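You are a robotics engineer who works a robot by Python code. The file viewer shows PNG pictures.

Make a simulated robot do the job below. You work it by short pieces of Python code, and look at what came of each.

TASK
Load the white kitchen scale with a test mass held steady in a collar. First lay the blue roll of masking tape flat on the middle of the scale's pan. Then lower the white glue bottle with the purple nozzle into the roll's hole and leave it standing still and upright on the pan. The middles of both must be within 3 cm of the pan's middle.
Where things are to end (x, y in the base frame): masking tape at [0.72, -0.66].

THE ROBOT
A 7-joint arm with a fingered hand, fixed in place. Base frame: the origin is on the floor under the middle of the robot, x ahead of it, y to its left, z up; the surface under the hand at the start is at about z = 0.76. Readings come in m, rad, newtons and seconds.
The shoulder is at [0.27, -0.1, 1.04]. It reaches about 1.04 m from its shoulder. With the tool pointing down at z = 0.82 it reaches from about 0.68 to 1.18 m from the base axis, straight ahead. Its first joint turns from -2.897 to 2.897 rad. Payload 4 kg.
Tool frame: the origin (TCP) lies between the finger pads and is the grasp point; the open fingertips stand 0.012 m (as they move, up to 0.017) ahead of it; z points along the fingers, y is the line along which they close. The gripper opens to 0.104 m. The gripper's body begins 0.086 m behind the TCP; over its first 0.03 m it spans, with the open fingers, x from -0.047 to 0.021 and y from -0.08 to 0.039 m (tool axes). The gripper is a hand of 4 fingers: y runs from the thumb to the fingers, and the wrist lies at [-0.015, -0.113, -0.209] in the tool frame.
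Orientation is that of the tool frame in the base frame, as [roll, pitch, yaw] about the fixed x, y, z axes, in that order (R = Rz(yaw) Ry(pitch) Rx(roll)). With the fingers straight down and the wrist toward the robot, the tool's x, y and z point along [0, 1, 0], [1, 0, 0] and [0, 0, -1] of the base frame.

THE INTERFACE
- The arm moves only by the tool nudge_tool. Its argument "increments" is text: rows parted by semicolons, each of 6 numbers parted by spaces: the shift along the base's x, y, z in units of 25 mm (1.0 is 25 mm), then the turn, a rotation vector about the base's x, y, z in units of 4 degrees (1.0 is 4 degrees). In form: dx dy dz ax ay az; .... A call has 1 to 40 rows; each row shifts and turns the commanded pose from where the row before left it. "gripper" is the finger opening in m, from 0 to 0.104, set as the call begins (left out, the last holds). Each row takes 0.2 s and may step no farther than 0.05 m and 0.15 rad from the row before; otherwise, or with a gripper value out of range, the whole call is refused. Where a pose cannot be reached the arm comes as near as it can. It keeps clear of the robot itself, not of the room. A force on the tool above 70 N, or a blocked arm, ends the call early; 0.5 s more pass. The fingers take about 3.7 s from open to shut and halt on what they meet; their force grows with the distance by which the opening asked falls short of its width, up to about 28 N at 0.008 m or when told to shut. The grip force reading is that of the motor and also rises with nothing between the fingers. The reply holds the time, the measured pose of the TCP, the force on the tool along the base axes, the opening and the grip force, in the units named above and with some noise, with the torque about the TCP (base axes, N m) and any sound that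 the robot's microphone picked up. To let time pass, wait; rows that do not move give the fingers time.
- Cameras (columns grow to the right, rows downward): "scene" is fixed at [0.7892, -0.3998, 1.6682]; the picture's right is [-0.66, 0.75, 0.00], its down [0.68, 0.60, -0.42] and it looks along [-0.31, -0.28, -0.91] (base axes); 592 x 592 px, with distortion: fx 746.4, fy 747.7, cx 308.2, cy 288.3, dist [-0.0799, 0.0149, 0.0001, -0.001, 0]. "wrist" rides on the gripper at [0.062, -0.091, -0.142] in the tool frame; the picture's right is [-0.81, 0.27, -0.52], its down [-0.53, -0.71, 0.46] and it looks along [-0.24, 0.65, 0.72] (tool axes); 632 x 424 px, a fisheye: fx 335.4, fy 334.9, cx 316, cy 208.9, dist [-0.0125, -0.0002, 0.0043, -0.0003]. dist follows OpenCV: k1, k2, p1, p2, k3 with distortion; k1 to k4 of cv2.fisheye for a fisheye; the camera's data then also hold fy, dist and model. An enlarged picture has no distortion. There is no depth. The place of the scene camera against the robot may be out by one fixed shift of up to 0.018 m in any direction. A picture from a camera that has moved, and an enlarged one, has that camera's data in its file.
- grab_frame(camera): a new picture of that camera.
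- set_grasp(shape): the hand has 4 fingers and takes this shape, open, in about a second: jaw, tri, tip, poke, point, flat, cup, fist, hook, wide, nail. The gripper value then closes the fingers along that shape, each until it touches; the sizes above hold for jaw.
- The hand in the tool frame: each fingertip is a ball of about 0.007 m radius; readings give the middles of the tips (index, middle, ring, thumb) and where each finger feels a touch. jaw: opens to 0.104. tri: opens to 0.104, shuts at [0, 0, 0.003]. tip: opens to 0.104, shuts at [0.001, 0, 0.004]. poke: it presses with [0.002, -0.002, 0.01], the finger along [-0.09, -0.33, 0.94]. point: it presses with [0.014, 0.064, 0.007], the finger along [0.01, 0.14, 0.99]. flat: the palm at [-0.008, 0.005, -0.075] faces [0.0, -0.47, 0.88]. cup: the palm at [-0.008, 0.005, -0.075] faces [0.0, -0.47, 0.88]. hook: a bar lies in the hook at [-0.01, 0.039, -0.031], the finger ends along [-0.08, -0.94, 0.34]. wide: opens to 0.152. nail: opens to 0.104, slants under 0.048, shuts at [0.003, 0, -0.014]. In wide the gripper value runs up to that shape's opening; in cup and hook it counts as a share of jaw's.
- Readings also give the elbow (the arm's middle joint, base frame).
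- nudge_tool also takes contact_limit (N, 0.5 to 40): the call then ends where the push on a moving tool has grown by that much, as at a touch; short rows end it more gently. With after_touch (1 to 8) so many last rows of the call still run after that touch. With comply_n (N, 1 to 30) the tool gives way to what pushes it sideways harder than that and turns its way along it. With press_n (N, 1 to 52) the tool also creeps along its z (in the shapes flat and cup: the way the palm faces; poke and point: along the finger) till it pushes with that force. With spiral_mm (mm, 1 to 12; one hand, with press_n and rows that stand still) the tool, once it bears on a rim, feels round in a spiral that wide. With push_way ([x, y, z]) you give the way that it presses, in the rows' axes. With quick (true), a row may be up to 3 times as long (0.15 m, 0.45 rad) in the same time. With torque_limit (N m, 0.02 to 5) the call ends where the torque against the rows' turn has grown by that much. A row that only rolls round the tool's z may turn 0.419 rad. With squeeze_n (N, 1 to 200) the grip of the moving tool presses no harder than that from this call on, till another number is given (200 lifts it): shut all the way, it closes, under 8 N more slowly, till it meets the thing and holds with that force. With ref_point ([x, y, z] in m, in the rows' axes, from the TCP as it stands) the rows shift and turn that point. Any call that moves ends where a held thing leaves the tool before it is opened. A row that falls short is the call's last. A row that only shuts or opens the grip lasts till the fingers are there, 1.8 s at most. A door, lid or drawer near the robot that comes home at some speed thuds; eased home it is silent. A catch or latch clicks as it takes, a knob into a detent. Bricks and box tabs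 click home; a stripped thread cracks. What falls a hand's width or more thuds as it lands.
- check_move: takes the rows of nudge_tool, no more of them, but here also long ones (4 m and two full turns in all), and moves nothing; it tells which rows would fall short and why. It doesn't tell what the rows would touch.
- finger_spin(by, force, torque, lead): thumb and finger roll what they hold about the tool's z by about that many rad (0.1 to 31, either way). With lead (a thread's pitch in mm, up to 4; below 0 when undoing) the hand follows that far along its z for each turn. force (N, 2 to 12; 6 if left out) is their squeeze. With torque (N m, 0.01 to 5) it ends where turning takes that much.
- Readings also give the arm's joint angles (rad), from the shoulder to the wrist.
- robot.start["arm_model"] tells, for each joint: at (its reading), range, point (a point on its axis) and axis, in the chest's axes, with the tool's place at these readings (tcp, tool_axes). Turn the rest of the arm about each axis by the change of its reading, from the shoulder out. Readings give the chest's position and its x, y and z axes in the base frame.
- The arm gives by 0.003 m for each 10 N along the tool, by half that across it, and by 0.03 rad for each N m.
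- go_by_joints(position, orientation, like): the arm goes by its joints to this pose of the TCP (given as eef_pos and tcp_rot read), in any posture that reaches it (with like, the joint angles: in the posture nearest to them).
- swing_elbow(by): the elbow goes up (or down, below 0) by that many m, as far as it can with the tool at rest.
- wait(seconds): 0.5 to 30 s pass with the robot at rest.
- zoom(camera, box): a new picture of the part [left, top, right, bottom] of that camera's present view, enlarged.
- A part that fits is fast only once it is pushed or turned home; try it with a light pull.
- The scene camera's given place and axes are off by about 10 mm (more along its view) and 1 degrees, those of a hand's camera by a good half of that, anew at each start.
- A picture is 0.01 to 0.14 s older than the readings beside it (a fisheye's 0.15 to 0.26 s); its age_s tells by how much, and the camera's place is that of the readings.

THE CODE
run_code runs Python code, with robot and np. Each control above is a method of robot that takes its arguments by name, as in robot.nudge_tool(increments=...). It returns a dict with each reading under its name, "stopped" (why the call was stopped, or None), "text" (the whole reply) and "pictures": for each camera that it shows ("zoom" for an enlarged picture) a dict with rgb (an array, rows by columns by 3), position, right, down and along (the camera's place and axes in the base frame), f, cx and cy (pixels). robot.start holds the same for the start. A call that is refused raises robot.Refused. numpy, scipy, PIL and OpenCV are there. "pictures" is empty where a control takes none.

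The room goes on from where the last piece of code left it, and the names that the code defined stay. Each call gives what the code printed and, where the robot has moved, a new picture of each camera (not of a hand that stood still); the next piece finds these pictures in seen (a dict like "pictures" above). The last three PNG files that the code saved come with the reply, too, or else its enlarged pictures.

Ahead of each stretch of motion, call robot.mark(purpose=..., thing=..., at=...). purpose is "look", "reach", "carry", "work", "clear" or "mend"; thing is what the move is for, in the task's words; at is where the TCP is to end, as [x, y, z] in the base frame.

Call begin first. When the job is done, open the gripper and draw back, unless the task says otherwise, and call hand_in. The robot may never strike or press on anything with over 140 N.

Request:
begin()

```text
The code runs in /workdir/runs/start0.
time: 0.0
eef_pos: [0.6339, -0.3776, 1.0418]
tcp_rot: [-3.139, -0.004, 1.573]
force: [0.1, 0.6, 0.4]
ft_torque: [0.0, 0.0, 0.0]
finger_gap: 0.1038
grasp_force: 0.1
shape: jaw
fingertips: [[0.0057, 0.0579, 0.003], [-0.0118, 0.059, 0.0046], [-0.0275, 0.0588, 0.0], [0.0006, -0.0587, 0.0025]]
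joint angles: [0.798, 0.063, -0.07, 2.194, 0.897, 0.634, -1.541]
elbow: [0.3145, -0.1498, 1.4607]
chest position: [0.271, -0.002, 1.0385]
chest axes: [[1.0, 0.0, -0.0015], [0.0, 1.0, 0.0013], [0.0015, -0.0013, 1.0]]
at 0 s; pictures: scene, wrist
```

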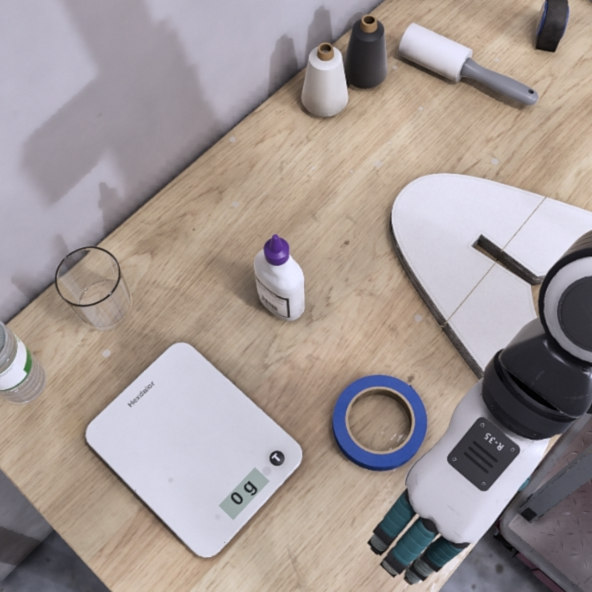

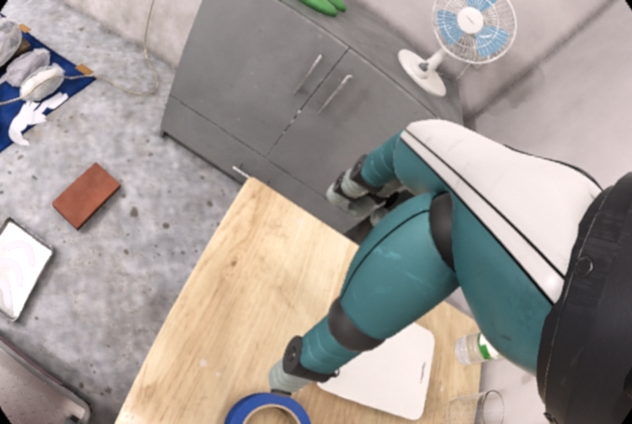

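```python
import json
s=robot.start
print(s.keys())
for k,v in s['pictures'].items():
    print(k,{a:b for a,b in v.items() if a!='rgb'})
print(s['arm_model'])
from PIL import Image
z1=robot.zoom(camera='scene',box=[320,360,440,480])
z2=robot.zoom(camera='scene',box=[220,215,340,335])
z3=robot.zoom(camera='scene',box=[70,325,320,575])
for z in (z1,z2,z3): print({a:b for a,b in z['pictures']['zoom'].items() if a!='rgb'}, z['pictures']['zoom']['rgb'].shape)
```

```text
dict_keys(['stopped', 'text', 'time', 'eef_pos', 'tcp_rot', 'force', 'ft_torque', 'finger_gap', 'grasp_force', 'shape', 'fingertips', 'joint angles', 'elbow', 'chest position', 'chest axes', 'pictures', 'arm_model'])
scene {'position': array([ 0.7892, -0.3998,  1.6682]), 'right': array([-0.6612,  0.7502,  0.    ]), 'down': array([ 0.6818,  0.6008, -0.4173]), 'along': array([-0.3131, -0.2759, -0.9088]), 'f': 746.4, 'cx': 308.2, 'cy': 288.3, 'fy': 747.7, 'dist': array([-0.0799,  0.0149,  0.0001, -0.001 ,  0.    ]), 'model': 'radial', 'age_s': 0.093}
wrist {'position': array([ 0.5428, -0.3166,  1.1836]), 'right': array([ 0.2754, -0.8105,  0.517 ]), 'down': array([-0.7141, -0.5325, -0.4545]), 'along': array([ 0.6436, -0.244 , -0.7254]), 'f': 335.4, 'cx': 316.0, 'cy': 208.9, 'fy': 334.9, 'dist': array([-0.0125, -0.0002,  0.0043, -0.0003]), 'model': 'fisheye', 'age_s': 0.225}
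{'at': [0.79692, 0.06336, -0.06964, 2.19318, 0.89658, 0.63321, -1.54182], 'range': [[-2.86234, 2.86234], [-1.46608, 2.05949], [-2.56563, 2.56563], [0.03491, 2.56563], [-2.86234, 2.86234], [-2.00713, 2.00713], [-3.00197, 3.00197]], 'point': [[-0.0013, -0.0988, -0.1428], [-0.0015, -0.0986, 0.0012], [0.0039, -0.1042, 0.1282], [0.0425, -0.1477, 0.422], [0.1192, -0.2382, 0.377], [0.247, -0.3897, 0.2155], [0.2893, -0.3898, 0.1597]], 'axis': [[0.0015, -0.0013, -1.0], [0.7152, 0.6989, 0.0001], [0.0428, -0.044, 0.9981], [0.762, 0.6476, -0.0042], [0.5001, -0.5925, -0.6316], [0.7971, 0.03, 0.603], [0.6033, -0.0013, -0.7975]], 'slides': [False, False, False, False, False, False, False], 'tcp': [0.3609, -0.375, 0.0065], 'tool_axes': [[0.0, 1.0, -0.0016], [1.0, 0.0, 0.0019], [0.0019, -0.0016, -1.0]]}
{'position': array([ 0.7892, -0.3998,  1.6682]), 'right': array([-0.6612,  0.7502,  0.    ]), 'down': array([ 0.6818,  0.6008, -0.4173]), 'along': array([-0.3131, -0.2759, -0.9088]), 'f': 3641.2, 'cx': -57.2, 'cy': -349.4, 'age_s': 0.093} (592, 592, 3)
{'position': array([ 0.7892, -0.3998,  1.6682]), 'right': array([-0.6612,  0.7502,  0.    ]), 'down': array([ 0.6818,  0.6008, -0.4173]), 'along': array([-0.3131, -0.2759, -0.9088]), 'f': 3675.1, 'cx': 435.0, 'cy': 361.6, 'age_s': 0.093} (592, 592, 3)
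{'position': array([ 0.7892, -0.3998,  1.6682]), 'right': array([-0.6612,  0.7502,  0.    ]), 'down': array([ 0.6818,  0.6008, -0.4173]), 'along': array([-0.3131, -0.2759, -0.9088]), 'f': 1732.4, 'cx': 563.4, 'cy': -85.1, 'age_s': 0.093} (592, 592, 3)
at 0 s; pictures: 002_zoom.png, 003_zoom.png, 004_zoom.png
```

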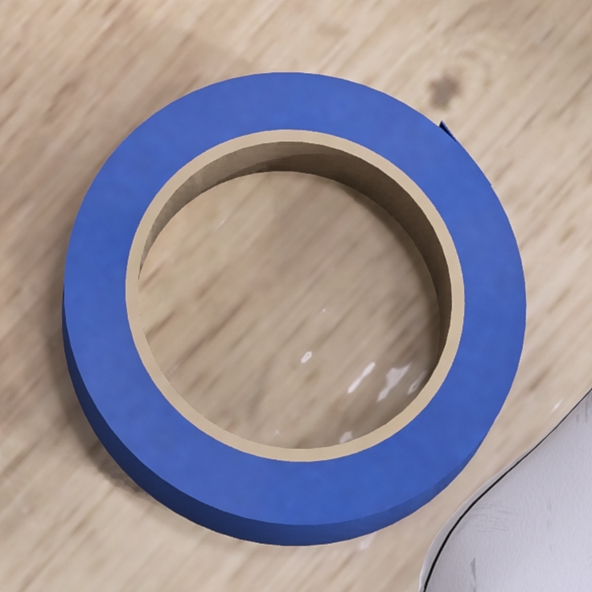

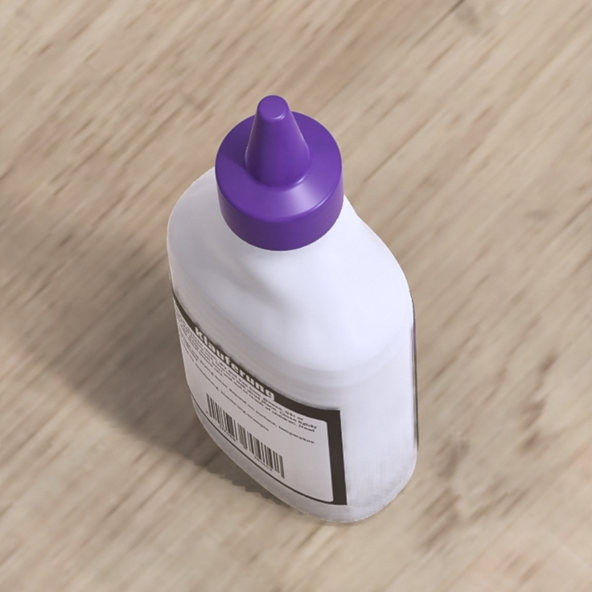

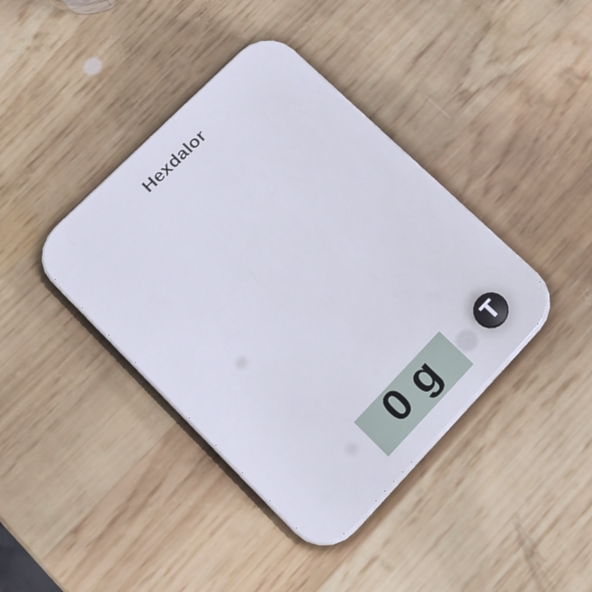

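```python
import cv2
from scipy.spatial.transform import Rotation as Rot
from scipy.optimize import least_squares
np.set_printoptions(precision=4,suppress=True,linewidth=160)
def Kof(c): return np.array([[c['f'],0,c['cx']],[0,c.get('fy',c['f']),c['cy']],[0,0,1.]])
def ray(c,uv):
    uv=np.array(uv,float).reshape(-1,1,2)
    m=c.get('model')
    if m=='fisheye': n=cv2.fisheye.undistortPoints(uv,Kof(c),np.array(c['dist']))
    elif m=='radial': n=cv2.undistortPoints(uv,Kof(c),np.array(c['dist']))
    else: n=cv2.undistortPoints(uv,Kof(c),None)
    n=n.reshape(-1,2)
    d=n[:,:1]*c['right']+n[:,1:]*c['down']+c['along']
    return d/np.linalg.norm(d,axis=1,keepdims=True)
def hit(c,uv,z):
    d=ray(c,uv); t=(z-c['position'][2])/d[:,2]
    return c['position']+t[:,None]*d
def proj(c,P):
    P=np.array(P,float).reshape(-1,3)-c['position']
    Q=np.stack([P@c['right'],P@c['down'],P@c['along']],1).reshape(-1,1,3)
    m=c.get('model')
    if m=='fisheye': uv,_=cv2.fisheye.projectPoints(Q,np.zeros(3),np.zeros(3),Kof(c),np.array(c['dist']))
    else: uv,_=cv2.projectPoints(Q,np.zeros(3),np.zeros(3),Kof(c),np.array(c['dist']) if m=='radial' else None)
    return uv.reshape(-1,2)
def tri(cs,uvs):
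    A=np.zeros((3,3));b=np.zeros(3);L=[]
    for c,uv in zip(cs,uvs):
        d=ray(c,uv)[0];M=np.eye(3)-np.outer(d,d);A+=M;b+=M@c['position'];L.append((M,c['position']))
    p=np.linalg.solve(A,b)
    return p,[np.linalg.norm(M@(p-o)) for M,o in L]
Z1,Z2,Z3=[z['pictures']['zoom'] for z in (z1,z2,z3)]
S0=s['pictures']['scene'];W0=s['pictures']['wrist']
def circ(P):
    A=np.c_[2*P[:,0],2*P[:,1],np.ones(len(P))];x=np.linalg.lstsq(A,(P[:,:2]**2).sum(1),rcond=None)[0]
    r=np.sqrt(x[2]+x[0]**2+x[1]**2);return x[:2],r,np.linalg.norm(P[:,:2]-x[:2],axis=1)-r
for z in (0.76,0.785):
    print(z,'outer',circ(hit(Z1,[(290,72),(63,297),(526,305),(300,524),(130,133),(452,138)],z)))
    print(z,'inner',circ(hit(Z1,[(290,141),(138,290),(452,300),(300,449)],z)))
    print(z,'inner bottom',hit(Z1,[(280,171),(441,310),(170,220)],z))
for z in (0.76,0.775,0.785):
    P=hit(Z3,[(268,24),(565,301),(323,562),(26,257)],z);print(P,P.mean(0),np.linalg.norm(P-np.roll(P,1,0),axis=1))
print(hit(Z2,[(345,522),(417,460),(205,440)],0.76))
for z in (0.88,0.9,0.92): print(hit(Z2,[(273,105)],z))
zw=robot.zoom(camera='wrist',box=[210,284,490,424])
ZW=zw['pictures']['zoom'];print({a:b for a,b in ZW.items() if a!='rgb'},ZW['rgb'].shape)
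zh=robot.zoom(camera='scene',box=[350,452,490,592]);ZH=zh['pictures']['zoom']
```

```text
0.76 outer (array([ 0.5517, -0.4901]), np.float64(0.05856638219091296), array([-0.0002,  0.0002,  0.0001, -0.0002, -0.0001,  0.0001]))
0.76 inner (array([ 0.5517, -0.4899]), np.float64(0.03980989131956115), array([-0.,  0.,  0., -0.]))
0.76 inner bottom [[ 0.5295 -0.5129  0.76  ]
 [ 0.5308 -0.4593  0.76  ]
 [ 0.5582 -0.5258  0.76  ]]
0.785 outer (array([ 0.5583, -0.4876]), np.float64(0.05695422676834651), array([-0.0002,  0.0002,  0.0001, -0.0002, -0.0001,  0.0001]))
0.785 inner (array([ 0.5582, -0.4875]), np.float64(0.038714045379251896), array([-0.,  0.,  0., -0.]))
0.785 inner bottom [[ 0.5367 -0.5097  0.785 ]
 [ 0.5379 -0.4576  0.785 ]
 [ 0.5646 -0.5223  0.785 ]]
[[ 0.6363 -0.7553  0.76  ]
 [ 0.6426 -0.5279  0.76  ]
 [ 0.8176 -0.5325  0.76  ]
 [ 0.8136 -0.7571  0.76  ]] [ 0.7275 -0.6432  0.76  ] [0.1773 0.2274 0.1751 0.2246]
[[ 0.6388 -0.7494  0.775 ]
 [ 0.645  -0.5258  0.775 ]
 [ 0.8172 -0.5303  0.775 ]
 [ 0.8132 -0.7512  0.775 ]] [ 0.7285 -0.6392  0.775 ] [0.1744 0.2237 0.1722 0.2209]
[[ 0.6405 -0.7455  0.785 ]
 [ 0.6466 -0.5244  0.785 ]
 [ 0.8168 -0.5289  0.785 ]
 [ 0.8129 -0.7473  0.785 ]] [ 0.7292 -0.6365  0.785 ] [0.1724 0.2212 0.1703 0.2184]
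[[ 0.5275 -0.6624  0.76  ]
 [ 0.5013 -0.6599  0.76  ]
 [ 0.5347 -0.7066  0.76  ]]
[[ 0.4921 -0.7142  0.88  ]]
[[ 0.4997 -0.7063  0.9   ]]
[[ 0.5072 -0.6983  0.92  ]]
{'position': array([ 0.5428, -0.3166,  1.1836]), 'right': array([ 0.2754, -0.8105,  0.517 ]), 'down': array([-0.7141, -0.5325, -0.4545]), 'along': array([ 0.6436, -0.244 , -0.7254]), 'f': 587.0, 'cx': 227.2, 'cy': -1.9, 'age_s': 0.225} (632, 632, 3)
at 0 s; pictures: 005_zoom.png, 006_zoom.png
```

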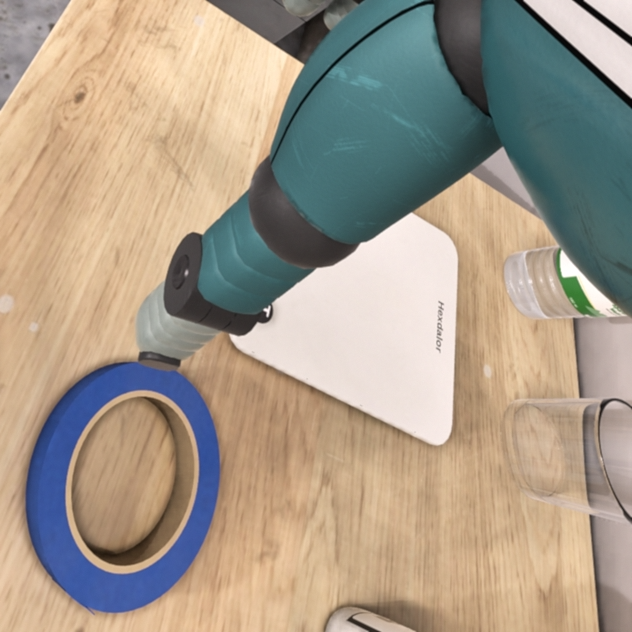

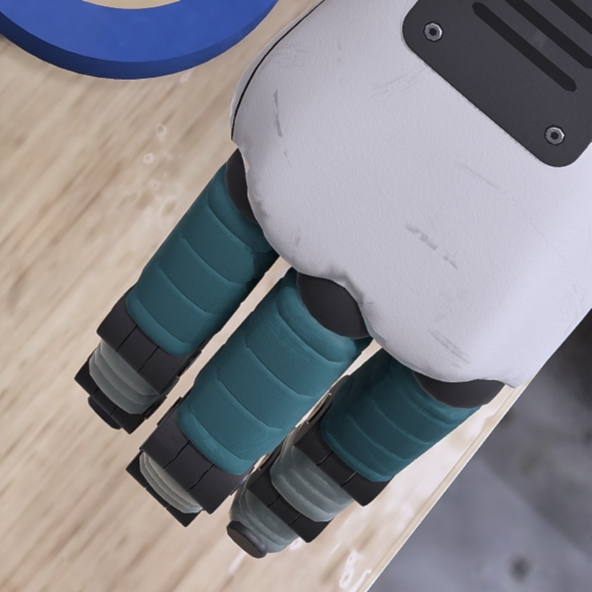

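```python
for n,a,b,c in [('spot',(93,66),(488,371),Z3),('H',(147,187),(441,303),Z3),('r',(203,135),(438,352),Z3),('tab',(443,122),(92,612),Z1)]:
    print(n,tri([c,ZW],[a,b]), hit(c,a,0.76),hit(ZW,b,0.76))
def blue_mask(rgb):
    h=cv2.cvtColor(rgb,cv2.COLOR_RGB2HSV);return ((h[...,0]>100)&(h[...,0]<125)&(h[...,1]>110)).astype(np.uint8)
m=blue_mask(ZW['rgb'])
cs,hi=cv2.findContours(m,cv2.RETR_CCOMP,cv2.CHAIN_APPROX_NONE)
inner=max([c for c,h in zip(cs,hi[0]) if h[3]>=0],key=len)[:,0,:]
m=blue_mask(Z1['rgb'])
cs,hi=cv2.findContours(m,cv2.RETR_CCOMP,cv2.CHAIN_APPROX_NONE)
inner1=max([c for c,h in zip(cs,hi[0]) if h[3]>=0],key=len)[:,0,:]
for z in (0.76,0.77,0.78,0.79,0.80):
    a=circ(hit(ZW,inner,z));b=circ(hit(Z1,inner1,z))
    print(z,a[:2],a[2].std(),b[:2],b[2].std())
R0=Rot.from_euler('xyz',s['tcp_rot']).as_matrix()
tips=np.array(s['eef_pos'])+np.array(s['fingertips'])@R0.T
print(tips,proj(ZH,tips),proj(ZW,tips),proj(W0,tips))
```

```text
spot (array([ 0.7131, -0.8113,  0.7671]), [np.float64(0.0065408440729619), np.float64(0.006540844072961641)]) [[ 0.718  -0.8103  0.76  ]] [[ 0.7115 -0.8255  0.76  ]]
H (array([ 0.7409, -0.7336,  0.7825]), [np.float64(0.0071382369028005176), np.float64(0.007138236902800698)]) [[ 0.7453 -0.7371  0.76  ]] [[ 0.7472 -0.7636  0.76  ]]
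r (array([ 0.7014, -0.7319,  0.783 ]), [np.float64(0.007335267220960963), np.float64(0.007335267220960919)]) [[ 0.7052 -0.7356  0.76  ]] [[ 0.7052 -0.7622  0.76  ]]
tab (array([ 0.5009, -0.488 ,  0.807 ]), [np.float64(0.006430925282350819), np.float64(0.006430925282350815)]) [[ 0.4914 -0.4895  0.76  ]] [[ 0.4893 -0.5137  0.76  ]]
0.76 (array([ 0.5502, -0.5151]), np.float64(0.044746235759090515)) 0.00022423229766444343 (array([ 0.5517, -0.4901]), np.float64(0.04327203768943711)) 8.535552720594238e-05
0.77 (array([ 0.55  , -0.5104]), np.float64(0.04368990347015409)) 0.00021893880621816337 (array([ 0.5543, -0.4891]), np.float64(0.04279557834469718)) 8.441569537148007e-05
0.78 (array([ 0.5498, -0.5057]), np.float64(0.04263357118122438)) 0.00021364531477188333 (array([ 0.5569, -0.4881]), np.float64(0.04231911899994603)) 8.347586353701679e-05
0.79 (array([ 0.5497, -0.501 ]), np.float64(0.04157723889229387)) 0.0002083518233256007 (array([ 0.5596, -0.4871]), np.float64(0.04184265965521378)) 8.25360317025532e-05
0.8 (array([ 0.5495, -0.4963]), np.float64(0.04052090660335465)) 0.00020305833187932257 (array([ 0.5622, -0.4861]), np.float64(0.04136620031046923)) 8.159619986809263e-05
[[ 0.6918 -0.3718  1.0387]
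 [ 0.6929 -0.3893  1.037 ]
 [ 0.6928 -0.405   1.0415]
 [ 0.5752 -0.3771  1.0395]] [[269.428  422.6587]
 [194.5417 365.812 ]
 [134.9844 307.2261]
 [596.5858 -43.0522]] [[256.7825 -32.4007]
 [292.1886  -6.9002]
 [331.9922  10.1452]
 [157.8928 310.5302]] [[332.8723 191.53  ]
 [352.976  206.0593]
 [375.2205 215.6969]
 [279.8549 371.5956]]
at 0 s; pictures: none, as the robot has not moved
```

```python
print('board edge',hit(S0,[(392,225),(410,275),(445,325),(480,370)],0.78))
print('glass',hit(S0,[(105,305)],0.76),'T',hit(Z3,[(490,310)],0.78))
def topview(c,z,x0=0.35,x1=0.95,y0=-0.95,y1=-0.30,res=0.0007):
    xs=np.arange(x0,x1,res);ys=np.arange(y1,y0,-res)
    X,Y=np.meshgrid(xs,ys);P=np.c_[X.ravel(),Y.ravel(),np.full(X.size,z)]
    uv=projn(c,P).reshape(X.shape+(2,)).astype(np.float32)
    return cv2.remap(c['rgb'],uv[...,0],uv[...,1],cv2.INTER_CUBIC),uv
def projn(c,P):
    P=np.array(P,float).reshape(-1,3)-c['position']
    x,y,z=P@c['right'],P@c['down'],P@c['along'];m=c.get('model')
    if m=='fisheye':
        r=np.hypot(x,y)+1e-12;th=np.arctan2(r,z);k=c['dist']
        td=th*(1+k[0]*th**2+k[1]*th**4+k[2]*th**6+k[3]*th**8);a,b=x/r*td,y/r*td
    else:
        a,b=x/z,y/z
        if m=='radial':
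            k1,k2,p1,p2,k3=c['dist'];r2=a*a+b*b;q=1+k1*r2+k2*r2**2+k3*r2**3
            a,b=a*q+2*p1*a*b+p2*(r2+2*a*a),b*q+p1*(r2+2*b*b)+2*p2*a*b
    return np.c_[c['f']*a+c['cx'],c.get('fy',c['f'])*b+c['cy']]
a,_=topview(S0,0.76);b,_=topview(W0,0.76)
Image.fromarray(np.hstack([a,b])).save('top.png')
def rows_txt(rows): return '; '.join(' '.join('%.4f'%v for v in r) for r in rows)
def row(d,rv=(0,0,0)): return list(np.array(d)/0.025)+list(np.degrees(rv)/4)
p=np.array(s['eef_pos'])
for yaw,yaw2 in ((0,0),(-25,-25),(-45,-45),(-60,-60)):
    pts=[(0.55,-0.503,0.88),(0.55,-0.503,0.775),(0.55,-0.503,0.83),(0.72,-0.66,0.83),(0.72,-0.66,0.795),(0.72,-0.66,0.95),(0.51,-0.70,0.96),(0.51,-0.70,0.88),(0.72,-0.66,0.96),(0.72,-0.66,0.90)]
    rows=[];q=p
    for i,t in enumerate(pts):
        rows.append(row(np.array(t)-q,(0,0,np.radians(yaw) if i==0 else 0)));q=np.array(t)
    print(yaw,robot.check_move(increments=rows_txt(rows))['text'])
```

```text
board edge [[ 0.3363 -0.6464  0.78  ]
 [ 0.3797 -0.5812  0.78  ]
 [ 0.4058 -0.5033  0.78  ]
 [ 0.4252 -0.4335  0.78  ]]
glass [[ 0.6736 -0.8624  0.76  ]] T [[ 0.6746 -0.5508  0.78  ]]
0 every row is in reach
fingertips at the last pose, as now bent (base frame): [[0.777, -0.653, 0.899], [0.778, -0.67, 0.898], [0.778, -0.687, 0.902], [0.66, -0.659, 0.9]]
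-25 every row is in reach
fingertips at the last pose, as now bent (base frame): [[0.774, -0.678, 0.899], [0.768, -0.694, 0.898], [0.761, -0.709, 0.902], [0.666, -0.634, 0.9]]
-45 every row is in reach
fingertips at the last pose, as now bent (base frame): [[0.764, -0.696, 0.899], [0.753, -0.709, 0.898], [0.741, -0.721, 0.902], [0.677, -0.617, 0.9]]
-60 every row is in reach
fingertips at the last pose, as now bent (base frame): [[0.753, -0.706, 0.899], [0.739, -0.716, 0.898], [0.724, -0.724, 0.902], [0.69, -0.608, 0.9]]
at 0 s; pictures: scene, wrist, top.png
```

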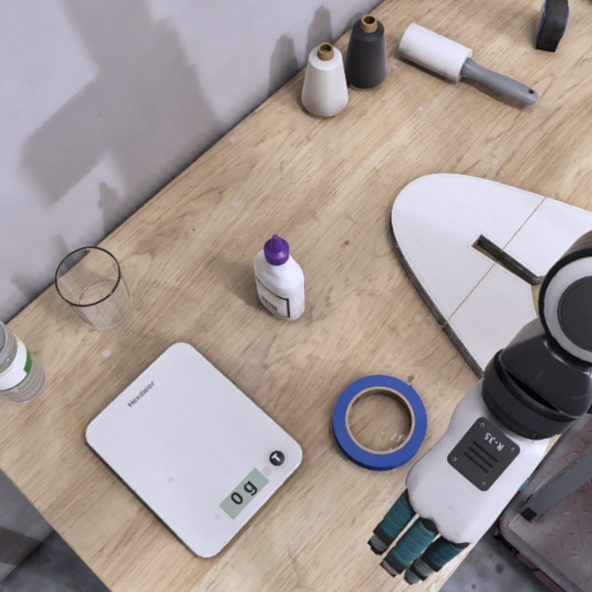

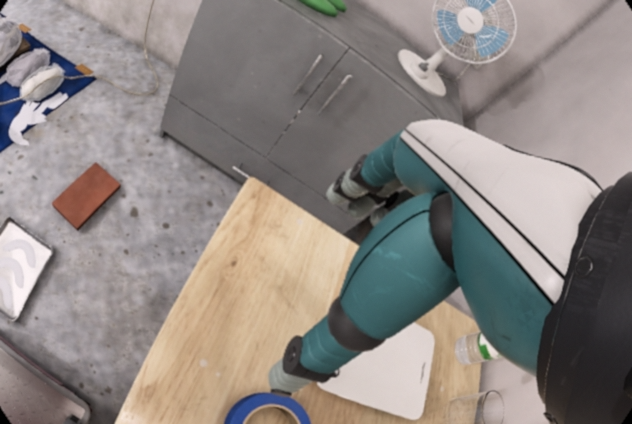

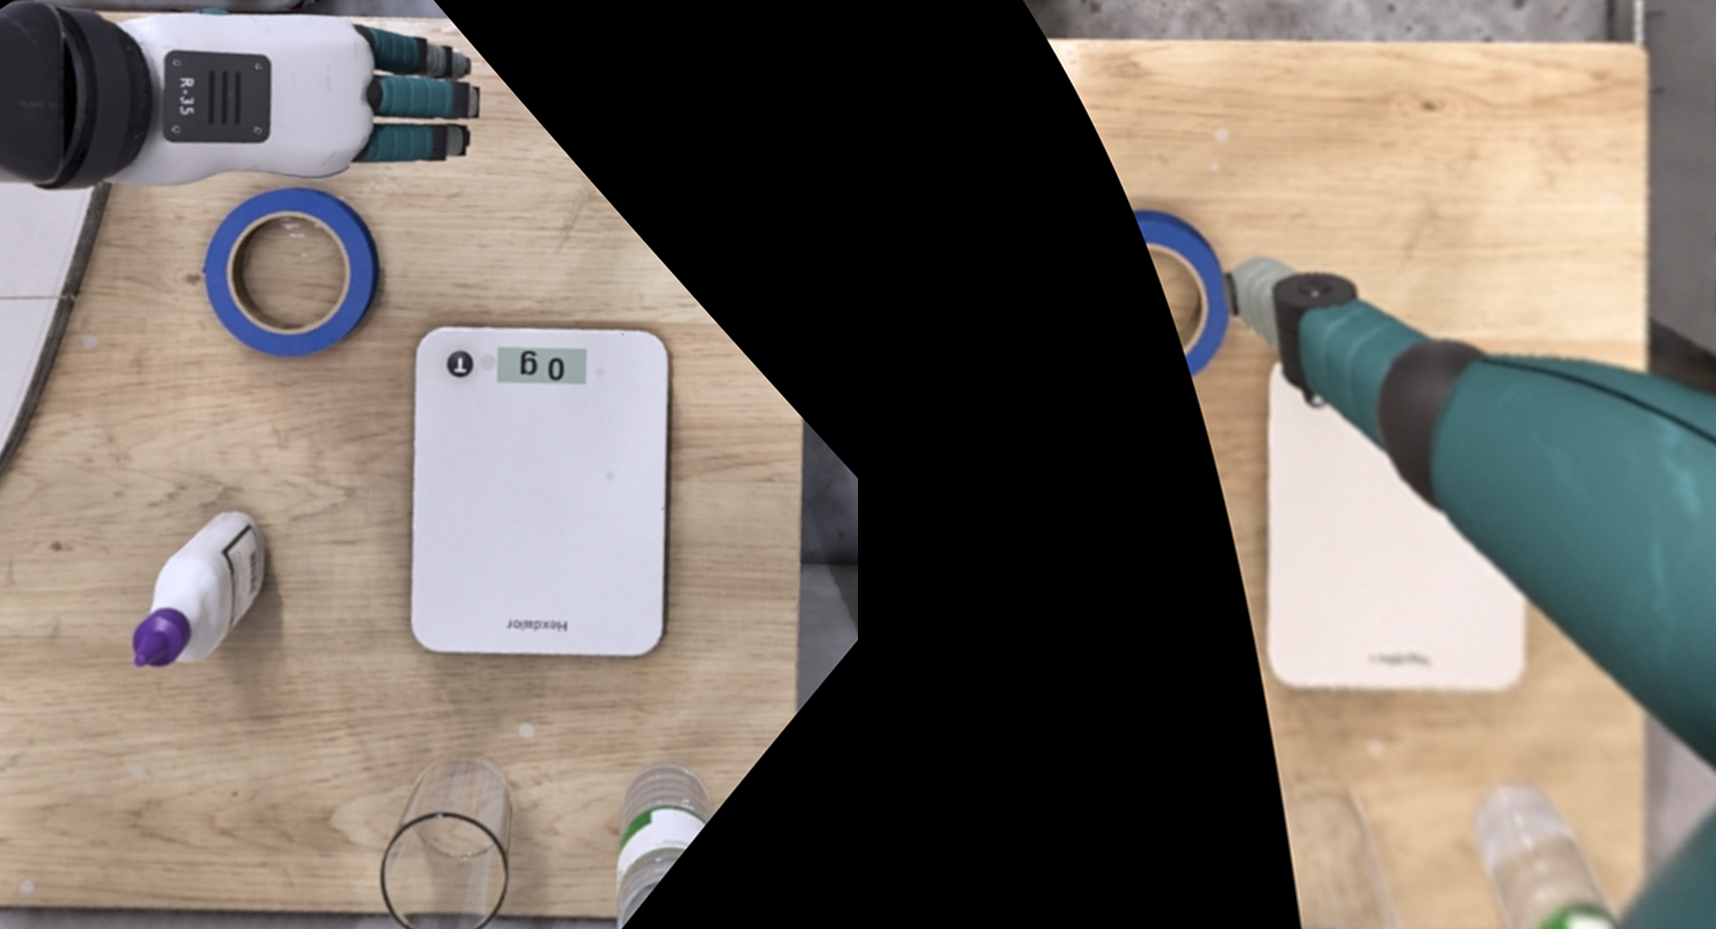

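```python
def Rtool(yaw):
    return Rot.from_euler('z',yaw,degrees=True).as_matrix()@np.array([[0,1,0],[1,0,0],[0,0,-1.]])
last=s
def pose(r=None):
    r=r or last
    return np.array(r['eef_pos']),Rot.from_euler('xyz',r['tcp_rot']).as_matrix()
def path_rows(ctrl,Rg=None,speed=0.12,nmin=3,rot_frac=1.0):
    # Bezier path from the present pose through control points, eased at both ends
    from math import comb
    p0,R0=pose();C=np.array([p0]+[np.array(c,float) for c in ctrl]);k=len(C)-1
    t=np.linspace(0,1,400)
    B=sum(comb(k,i)*(t**i*(1-t)**(k-i))[:,None]*C[i] for i in range(k+1))
    L=np.r_[0,np.cumsum(np.linalg.norm(np.diff(B,axis=0),axis=1))]
    rv=Rot.from_matrix(Rg@R0.T).as_rotvec() if Rg is not None else np.zeros(3)
    n=int(max(nmin,np.ceil(L[-1]/(speed*0.2)),np.ceil(np.linalg.norm(rv)/0.085/rot_frac)))
    u=np.linspace(0,1,n+1);e=(1-np.cos(np.pi*u))/2;er=(1-np.cos(np.pi*np.minimum(u/rot_frac,1)))/2
    P=np.stack([np.interp(e*L[-1],L,B[:,j]) for j in range(3)],1)
    return [row(P[i+1]-P[i],rv*(er[i+1]-er[i])) for i in range(n)],P
views=[dict(r=s,cam=W0)]
def go(rows,**kw):
    global last
    last=robot.nudge_tool(increments=rows_txt(rows),**kw)
    print(last['text']);return last
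YAW=-55
tgt=[0.549,-0.504,0.88]
robot.mark(purpose='reach',thing='blue roll of masking tape',at=[0.549,-0.504,0.775])
last=robot.set_grasp(shape='wide');print(last['text'])
rows,P=path_rows([(0.555,-0.495,0.98),tgt],Rtool(YAW))
go(rows,gripper=0.148)
W1=robot.grab_frame(camera='wrist')['pictures']['wrist'];views.append(dict(r=last,cam=W1))
S1=robot.grab_frame(camera='scene')['pictures']['scene']
```

```text
time: 0.9
eef_pos: [0.6336, -0.3771, 1.0421]
tcp_rot: [-3.139, -0.004, 1.573]
force: [0.2, 0.3, -0.9]
ft_torque: [-0.01, -0.01, 0.03]
finger_gap: 0.1498
grasp_force: 0.0
shape: wide
fingertips: [[0.0064, 0.0811, -0.0129], [-0.0109, 0.0815, -0.0123], [-0.0278, 0.0819, -0.0157], [0.0003, -0.0832, -0.0139]]
joint angles: [0.796, 0.063, -0.07, 2.194, 0.894, 0.635, -1.538]
elbow: [0.3155, -0.1494, 1.459]
chest position: [0.271, -0.002, 1.0385]
chest axes: [[1.0, 0.0, -0.0015], [0.0, 1.0, 0.0013], [0.0015, -0.0013, 1.0]]
time: 4.6
eef_pos: [0.5492, -0.504, 0.884]
tcp_rot: [-3.139, 0.006, 0.604]
force: [-0.3, -0.3, 0.5]
ft_torque: [0.04, 0.01, 0.03]
finger_gap: 0.1483
grasp_force: 0.1
shape: wide
fingertips: [[0.0056, 0.0811, -0.0114], [-0.0112, 0.0807, -0.0116], [-0.0278, 0.0819, -0.0157], [0.0005, -0.0822, -0.0128]]
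joint angles: [0.607, 0.394, -0.456, 2.365, 2.506, 0.291, -2.482]
elbow: [0.4217, -0.228, 1.4205]
joints allow a turn about the tool's z of: [5.934, -4.014]
chest position: [0.2711, -0.0022, 1.0385]
chest axes: [[1.0, 0.0, -0.0015], [0.0, 1.0, 0.0016], [0.0015, -0.0016, 1.0]]
at 5 s; pictures: scene, wrist
```

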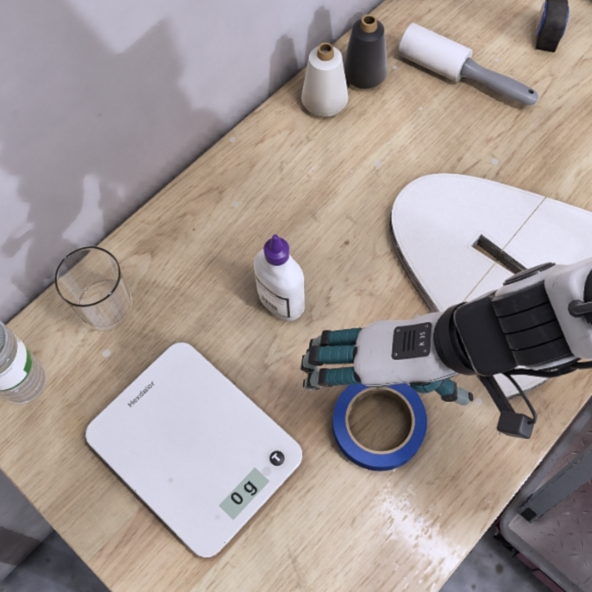

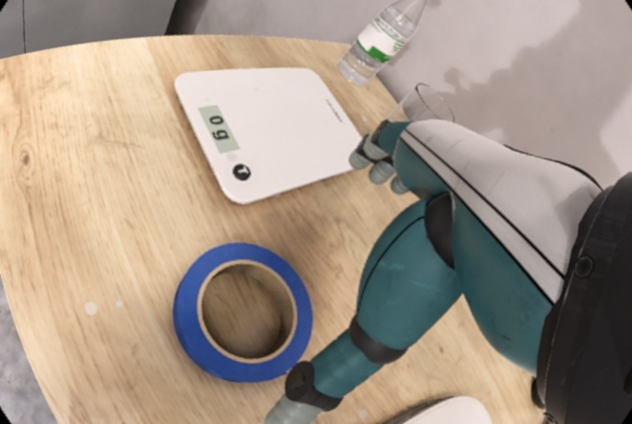

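```python
def zoom(cam,box): return robot.zoom(camera=cam,box=[int(b) for b in box])['pictures']['zoom']
r1=last
W1a=zoom('wrist',[0,40,210,250]);W1b=zoom('wrist',[10,214,220,424]);W1c=zoom('wrist',[160,30,400,270]);W1d=zoom('wrist',[160,230,330,400])
Sz=[zoom('scene',[x,y,x+200,y+200]) for x in (0,150,300) for y in (190,392)]
W1f=zoom('wrist',[330,105,436,211])
S1f=zoom('scene',[280,310,380,410]);S1t=zoom('scene',[410,345,510,445])
Image.fromarray(np.hstack([S1f['rgb'],S1t['rgb']])).save('a.png')
Image.fromarray(np.hstack([W1f['rgb'],W1d['rgb']])).save('b.png')
Image.fromarray(W1c['rgb']).save('c.png')
def tipsw(r):
    p,R=pose(r);return p+np.array(r['fingertips'])@R.T
T1=tipsw(r1)
print(T1,projn(S1f,T1),projn(S1t,T1),projn(W1f,T1),projn(W1,T1),sep='\n')
def inner_contour(c):
    m=blue_mask(c['rgb']);cs,hi=cv2.findContours(m,cv2.RETR_CCOMP,cv2.CHAIN_APPROX_NONE)
    return max([c for c,h in zip(cs,hi[0]) if h[3]>=0],key=len)[:,0,:]
in1=inner_contour(W1d)
for z in (0.77,0.78,0.79,0.80):
    a=circ(hit(W1d,in1,z));b=circ(hit(ZW,inner,z));print(z,a[:2],a[2].std(),b[:2])
```

```text
[[ 0.5999 -0.5676  0.8952]
 [ 0.5859 -0.5768  0.8955]
 [ 0.5729 -0.5872  0.8997]
 [ 0.503  -0.436   0.897 ]]
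[[ 162.7129  378.0454]
 [ 175.6237  291.4738]
 [ 179.6632  199.1581]
 [1058.5963  449.7581]]
[[-596.4245  169.9947]
 [-583.7217   84.8181]
 [-579.7473   -6.0101]
 [ 285.0236  240.552 ]]
[[ 129.689   337.8525]
 [ 238.5501  417.9705]
 [ 366.0985  469.7196]
 [-331.7236 1999.598 ]]
[[353.3644 158.2789]
 [373.0438 172.8845]
 [395.5582 182.4655]
 [276.1124 424.1822]]
0.77 (array([ 0.5487, -0.5103]), np.float64(0.04444684111021984)) 9.662795458737331e-05 (array([ 0.55  , -0.5104]), np.float64(0.04368990347015409))
0.78 (array([ 0.5487, -0.5058]), np.float64(0.04270314393053738)) 9.283713643957797e-05 (array([ 0.5498, -0.5057]), np.float64(0.04263357118122438))
0.79 (array([ 0.5487, -0.5013]), np.float64(0.04095944675084164)) 8.904631829177984e-05 (array([ 0.5497, -0.501 ]), np.float64(0.04157723889229387))
0.8 (array([ 0.5487, -0.4968]), np.float64(0.03921574957116022)) 8.525550014398021e-05 (array([ 0.5495, -0.4963]), np.float64(0.04052090660335465))
at 5 s; pictures: a.png, b.png, c.png
```

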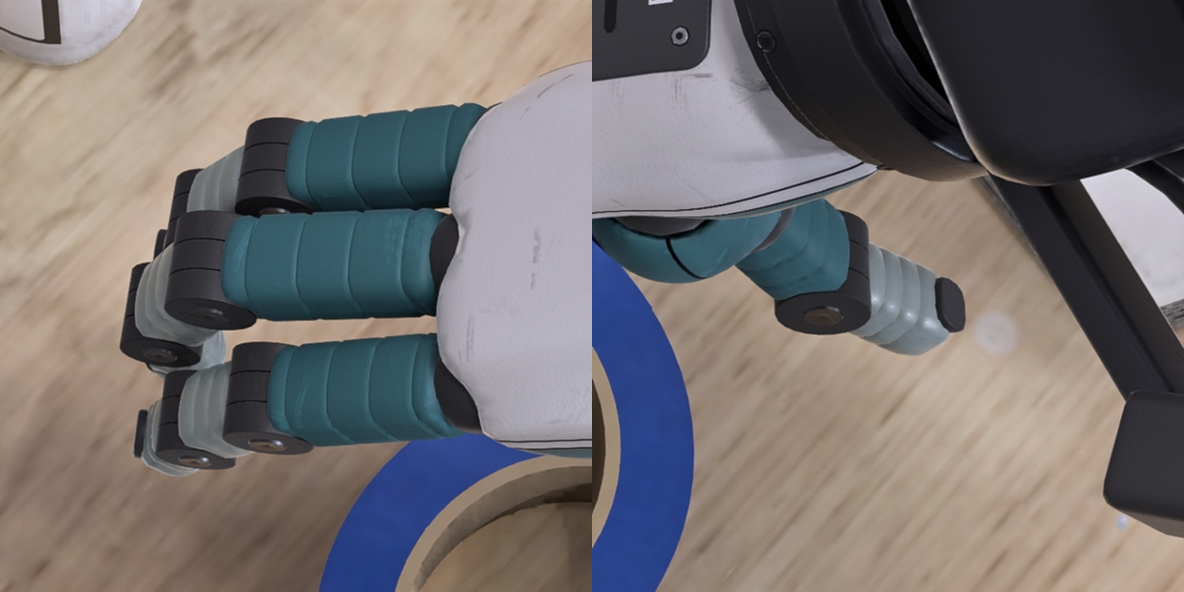

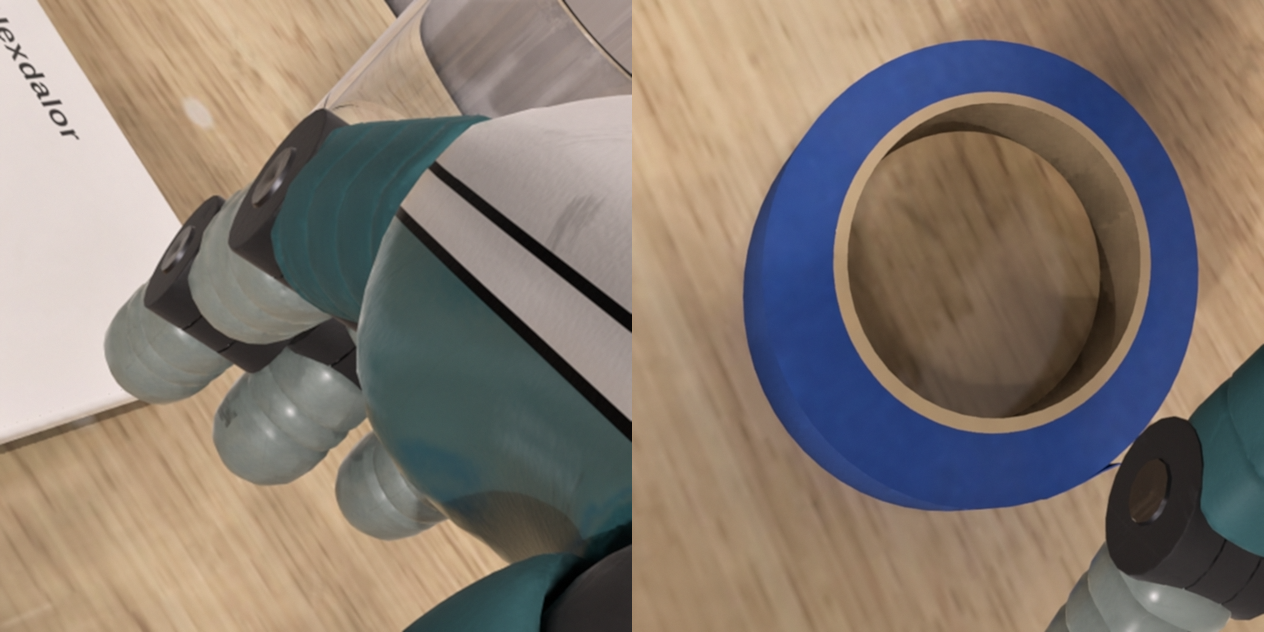

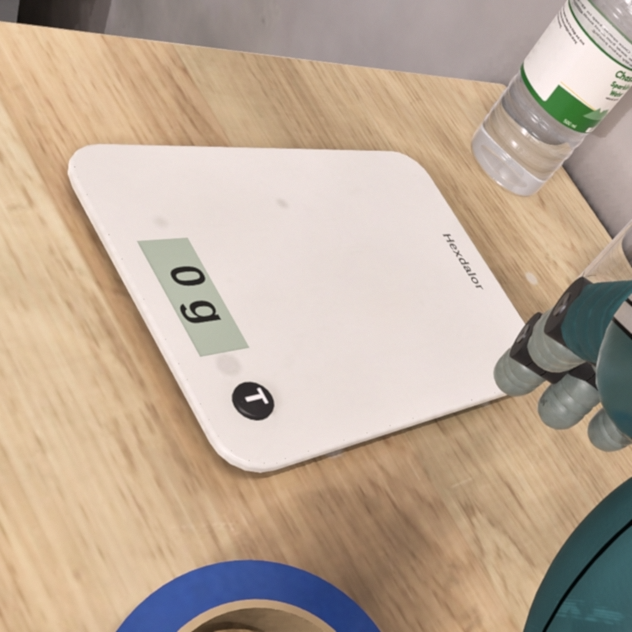

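```python
def corr(c,x,kind):
    # x: 6 numbers, shift and turn in the camera's own axes
    A=np.stack([c['right'],c['down'],c['along']],1);A2=A@Rot.from_rotvec(x[3:6]).as_matrix()
    d=dict(c);d['position']=c['position']+A@x[:3];d['right'],d['down'],d['along']=A2.T;return d
def wood(rgb):
    h=cv2.cvtColor(rgb,cv2.COLOR_RGB2HSV);m=((h[...,0]>5)&(h[...,0]<28)&(h[...,1]>25)&(h[...,2]>60)).astype(np.uint8)
    return cv2.morphologyEx(m,cv2.MORPH_CLOSE,np.ones((17,17),np.uint8))
def hp(rgb):
    g=cv2.cvtColor(rgb,cv2.COLOR_RGB2GRAY).astype(np.float32);return cv2.GaussianBlur(g,(0,0),1.0)-cv2.GaussianBlur(g,(0,0),5)
def match(ca,cb,ca0=None,cb0=None,z=0.757,h=22,sr=42,step=30,thr=0.7,excl=[(0.55,-0.50,0.085)]):
    A,ua=topview(ca,z);B,ub=topview(cb,z);ma,mb=wood(A),wood(B);a,b=hp(A),hp(B);out=[]
    for y in range(h+sr,A.shape[0]-h-sr,step):
        for x in range(h+sr,A.shape[1]-h-sr,step):
            if any(np.hypot(0.35+x*0.0007-e[0],-0.30-y*0.0007-e[1])<e[2] for e in excl): continue
            if ma[y-h-6:y+h+7,x-h-6:x+h+7].min()==0: continue
            r=cv2.matchTemplate(b[y-h-sr:y+h+sr+1,x-h-sr:x+h+sr+1],a[y-h:y+h+1,x-h:x+h+1],cv2.TM_CCOEFF_NORMED)
            _,v,_,l=cv2.minMaxLoc(r);X,Y=x+l[0]-sr,y+l[1]-sr
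            if v>thr and mb[Y-h:Y+h+1,X-h:X+h+1].min()>0: out.append((ua[y,x],ub[Y,X],v,X-x,Y-y))
    return out
pairs=[]
for cb in (W1a,W1b,W1c,ZW):
    for ca in Sz:
        for o in match(ca,cb): pairs.append((('s',ca,o[0]),('w',cb,o[1])))
    print(len(pairs))
for cb in (W1a,W1b,W1c):
    for o in match(ZW,cb): pairs.append((('w',ZW,o[0]),('w',cb,o[1])))
    for o in match(W0,cb): pairs.append((('w',W0,o[0]),('w',cb,o[1])))
print(len(pairs))
known=[('w',W1f,(158,349),T1[0]),('w',W1f,(268,430),T1[1]),('w',W1f,(386,490),T1[2]),('s',S1f,(172,445),T1[0]),('s',S1t,(328,320),T1[3]),('s',ZH,(262,522),tips[0]),('w',ZW,(164,333),tips[3])]
scalepts=[(('s',Z3,a),('w',W1c,b)) for a,b in [((355,422),(188,238)),((389,456),(137,241)),((473,364),(200,356)),((440,331),(248,347)),((241,362),(282,204)),((351,449),(161,221))]]
def prep(o):
    k,c,uv=o[:3];A=np.stack([c['right'],c['down'],c['along']],1);return (k=='w',c['position'],A,np.linalg.solve(A,ray(c,uv)[0]))
def pack(L):
    P=[prep(o) for o in L];return [np.array([p[i] for p in P]) for i in range(4)]
def rays(pk,x):
    w,o,A,d=pk;t=np.where(w[:,None],x[6:9],x[0:3])
    dd=np.where(w[:,None],Rot.from_rotvec(x[9:12]).apply(d),Rot.from_rotvec(x[3:6]).apply(d))
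    return o+np.einsum('nij,nj->ni',A,t),np.einsum('nij,nj->ni',A,dd)
def onz(pk,x,z):
    o,d=rays(pk,x);return o+((z-o[:,2])/d[:,2])[:,None]*d
PA,PB=pack([p[0] for p in pairs]),pack([p[1] for p in pairs])
SA,SB=pack([p[0] for p in scalepts]),pack([p[1] for p in scalepts])
KN=pack(known);KP=np.array([k[3] for k in known])
RG=pack([('s',Z1,u) for u in inner1[::80]]+[('w',ZW,u) for u in inner[::40]]+[('w',W1d,u) for u in in1[::80]])
def res(x):
    r=[x[0:3]/0.012,x[3:6]/0.012,x[6:9]/0.004,x[9:12]/0.007]
    r.append(((onz(PA,x,x[12])-onz(PB,x,x[12]))[:,:2]/0.002).ravel())
    r.append(((onz(SA,x,x[13])-onz(SB,x,x[13]))[:,:2]/0.001).ravel())
    o,d=rays(KN,x);r.append((np.cross(KP-o,d)/0.0012).ravel())
    r.append((np.linalg.norm(onz(RG,x,x[14])[:,:2]-x[15:17],axis=1)-x[17])/0.001)
    return np.concatenate(r)
sol=least_squares(res,np.r_[np.zeros(12),0.757,0.775,0.78,0.549,-0.505,0.0425],loss='soft_l1',x_scale=0.01)
X=sol.x;print(X,np.sqrt(np.diag(np.linalg.inv(sol.jac.T@sol.jac))),sep='\n')
print('table res',np.median(np.linalg.norm(onz(PA,X,X[12])-onz(PB,X,X[12]),axis=1)))
o,d=rays(KN,X);print(np.linalg.norm(np.cross(KP-o,d),axis=1))
cS=lambda c:corr(c,X[0:6],'s');cW=lambda c:corr(c,X[6:12],'w')
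print('outer',circ(hit(cS(Z1),[(290,72),(63,297),(526,305),(300,524),(130,133),(452,138)],X[14])))
print('inner',circ(hit(cS(Z1),[(290,141),(138,290),(452,300),(300,449)],X[14])))
P=hit(cS(Z3),[(268,24),(565,301),(323,562),(26,257)],X[13]);print(P,P.mean(0))
```

```text
25
43
92
166
395
[ 0.0135 -0.0055  0.0183  0.0055 -0.0227 -0.0178 -0.0002 -0.0005  0.0008  0.0019 -0.0105 -0.0107  0.7601  0.7785  0.7856  0.5502 -0.5018  0.0416]
[0.0034 0.0029 0.0022 0.0032 0.0039 0.0038 0.0007 0.0006 0.0008 0.0019 0.0024 0.0021 0.0016 0.0016 0.0019 0.0005 0.0009 0.0002]
table res 0.00043853822649927206
[0.0005 0.0006 0.0012 0.001  0.0016 0.0009 0.0039]
outer (array([ 0.5502, -0.5019]), np.float64(0.056014986865513), array([-0.0001,  0.0001,  0.0001, -0.0001, -0.    ,  0.    ]))
inner (array([ 0.5501, -0.5018]), np.float64(0.038077440338264934), array([ 0., -0., -0.,  0.]))
[[ 0.6358 -0.7578  0.7785]
 [ 0.6367 -0.5371  0.7785]
 [ 0.8057 -0.5373  0.7785]
 [ 0.8075 -0.7555  0.7785]] [ 0.7214 -0.6469  0.7785]
at 5 s; pictures: none, as the robot has not moved
```

```python
Rg=Rtool(YAW)
g=np.array([0.5502,-0.5019,0.774])+0.004*Rg[:,0]
robot.mark(purpose='reach',thing='blue roll of masking tape',at=g.tolist())
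rows,P=path_rows([g],Rg,speed=0.08)
print(robot.check_move(increments=rows_txt(rows))['text'])
go(rows,gripper=0.136)
print(g,tipsw(last))
r2=last
W2a=zoom('wrist',[170,130,470,424]);S2a=zoom('scene',[300,340,470,510])
```

```text
every row is in reach
fingertips at the last pose, as now bent (base frame): [[0.604, -0.562, 0.784], [0.591, -0.572, 0.784], [0.577, -0.582, 0.787], [0.505, -0.432, 0.784]]
time: 6.3
eef_pos: [0.5532, -0.4994, 0.7722]
tcp_rot: [3.139, 0.003, 0.616]
force: [-0.9, -0.8, -0.7]
ft_torque: [0.02, 0.01, 0.0]
finger_gap: 0.1359
grasp_force: 0.0
shape: wide
fingertips: [[0.0059, 0.0743, -0.008], [-0.0113, 0.0745, -0.0067], [-0.0279, 0.0761, -0.01], [-0.001, -0.0752, -0.0081]]
joint angles: [0.443, 0.775, -0.632, 2.368, 2.606, 0.656, -2.414]
elbow: [0.5499, -0.2584, 1.3212]
joints allow a turn about the tool's z of: [5.934, -4.189]
chest position: [0.2712, -0.0023, 1.0385]
chest axes: [[1.0, 0.0, -0.0017], [0.0, 1.0, 0.0017], [0.0017, -0.0017, 1.0]]
[ 0.5535 -0.4996  0.774 ] [[ 0.601  -0.5566  0.7804]
 [ 0.587  -0.5667  0.7791]
 [ 0.5744 -0.5776  0.7825]
 [ 0.5089 -0.4386  0.7801]]
at 6 s; pictures: scene, wrist, 032_zoom.png, 033_zoom.png
```

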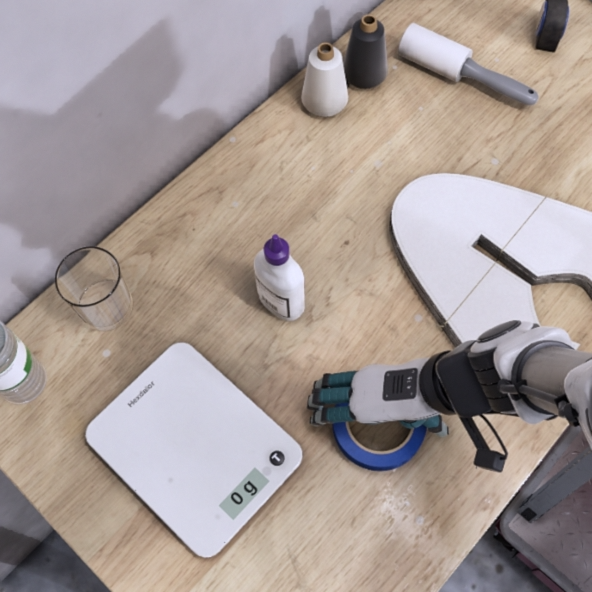

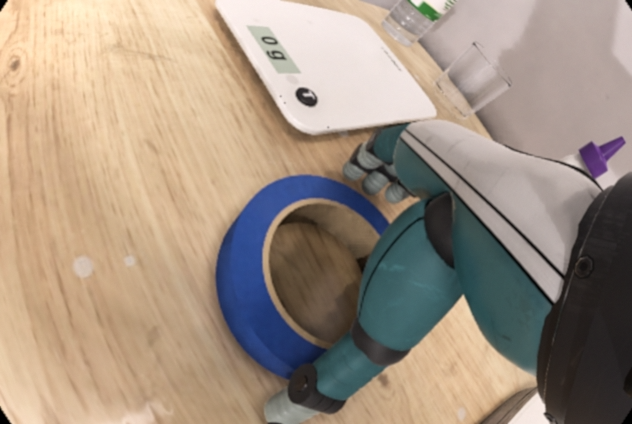

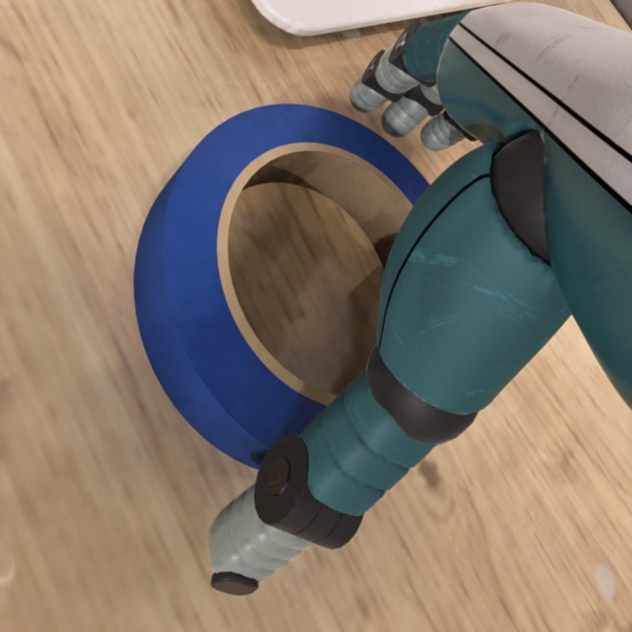

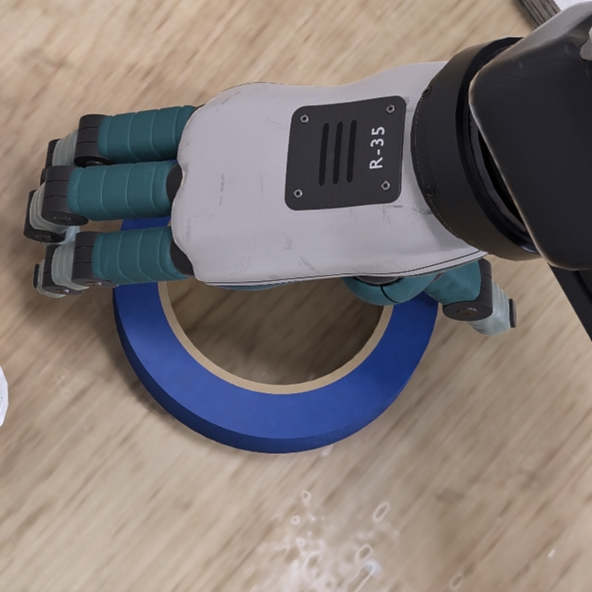

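```python
go([[0]*6],gripper=0.095,squeeze_n=16)
print(tipsw(last))
W3a=zoom('wrist',[170,130,470,424])
```

```text
time: 7.6
eef_pos: [0.5537, -0.5006, 0.7744]
tcp_rot: [3.133, 0.0, 0.619]
force: [0.4, 0.5, 4.5]
mean force: [-0.27, 0.35, 1.57]
ft_torque: [-0.2, -0.19, 0.06]
finger_gap: 0.108
grasp_force: 16.1
shape: wide
fingertips: [[0.0056, 0.0612, 0.0021], [-0.0114, 0.0588, 0.0038], [-0.0273, 0.0539, 0.0003], [-0.0002, -0.0626, -0.0003]]
touch: [[0.0076, 0.0524, -0.0095], [-0.0107, 0.0534, 0.0038], -, [0.0005, -0.0571, -0.0096]]
joint angles: [0.442, 0.771, -0.635, 2.372, 2.609, 0.661, -2.417]
elbow: [0.545, -0.2572, 1.3216]
joints allow a turn about the tool's z of: [5.934, -4.189]
chest position: [0.2711, -0.0021, 1.0385]
chest axes: [[1.0, 0.0, -0.0015], [0.0, 1.0, 0.0014], [0.0015, -0.0014, 1.0]]
[[ 0.5938 -0.5472  0.7728]
 [ 0.5785 -0.5551  0.7711]
 [ 0.5627 -0.5603  0.7746]
 [ 0.5172 -0.4497  0.7742]]
at 8 s; pictures: scene, wrist, 036_zoom.png
```

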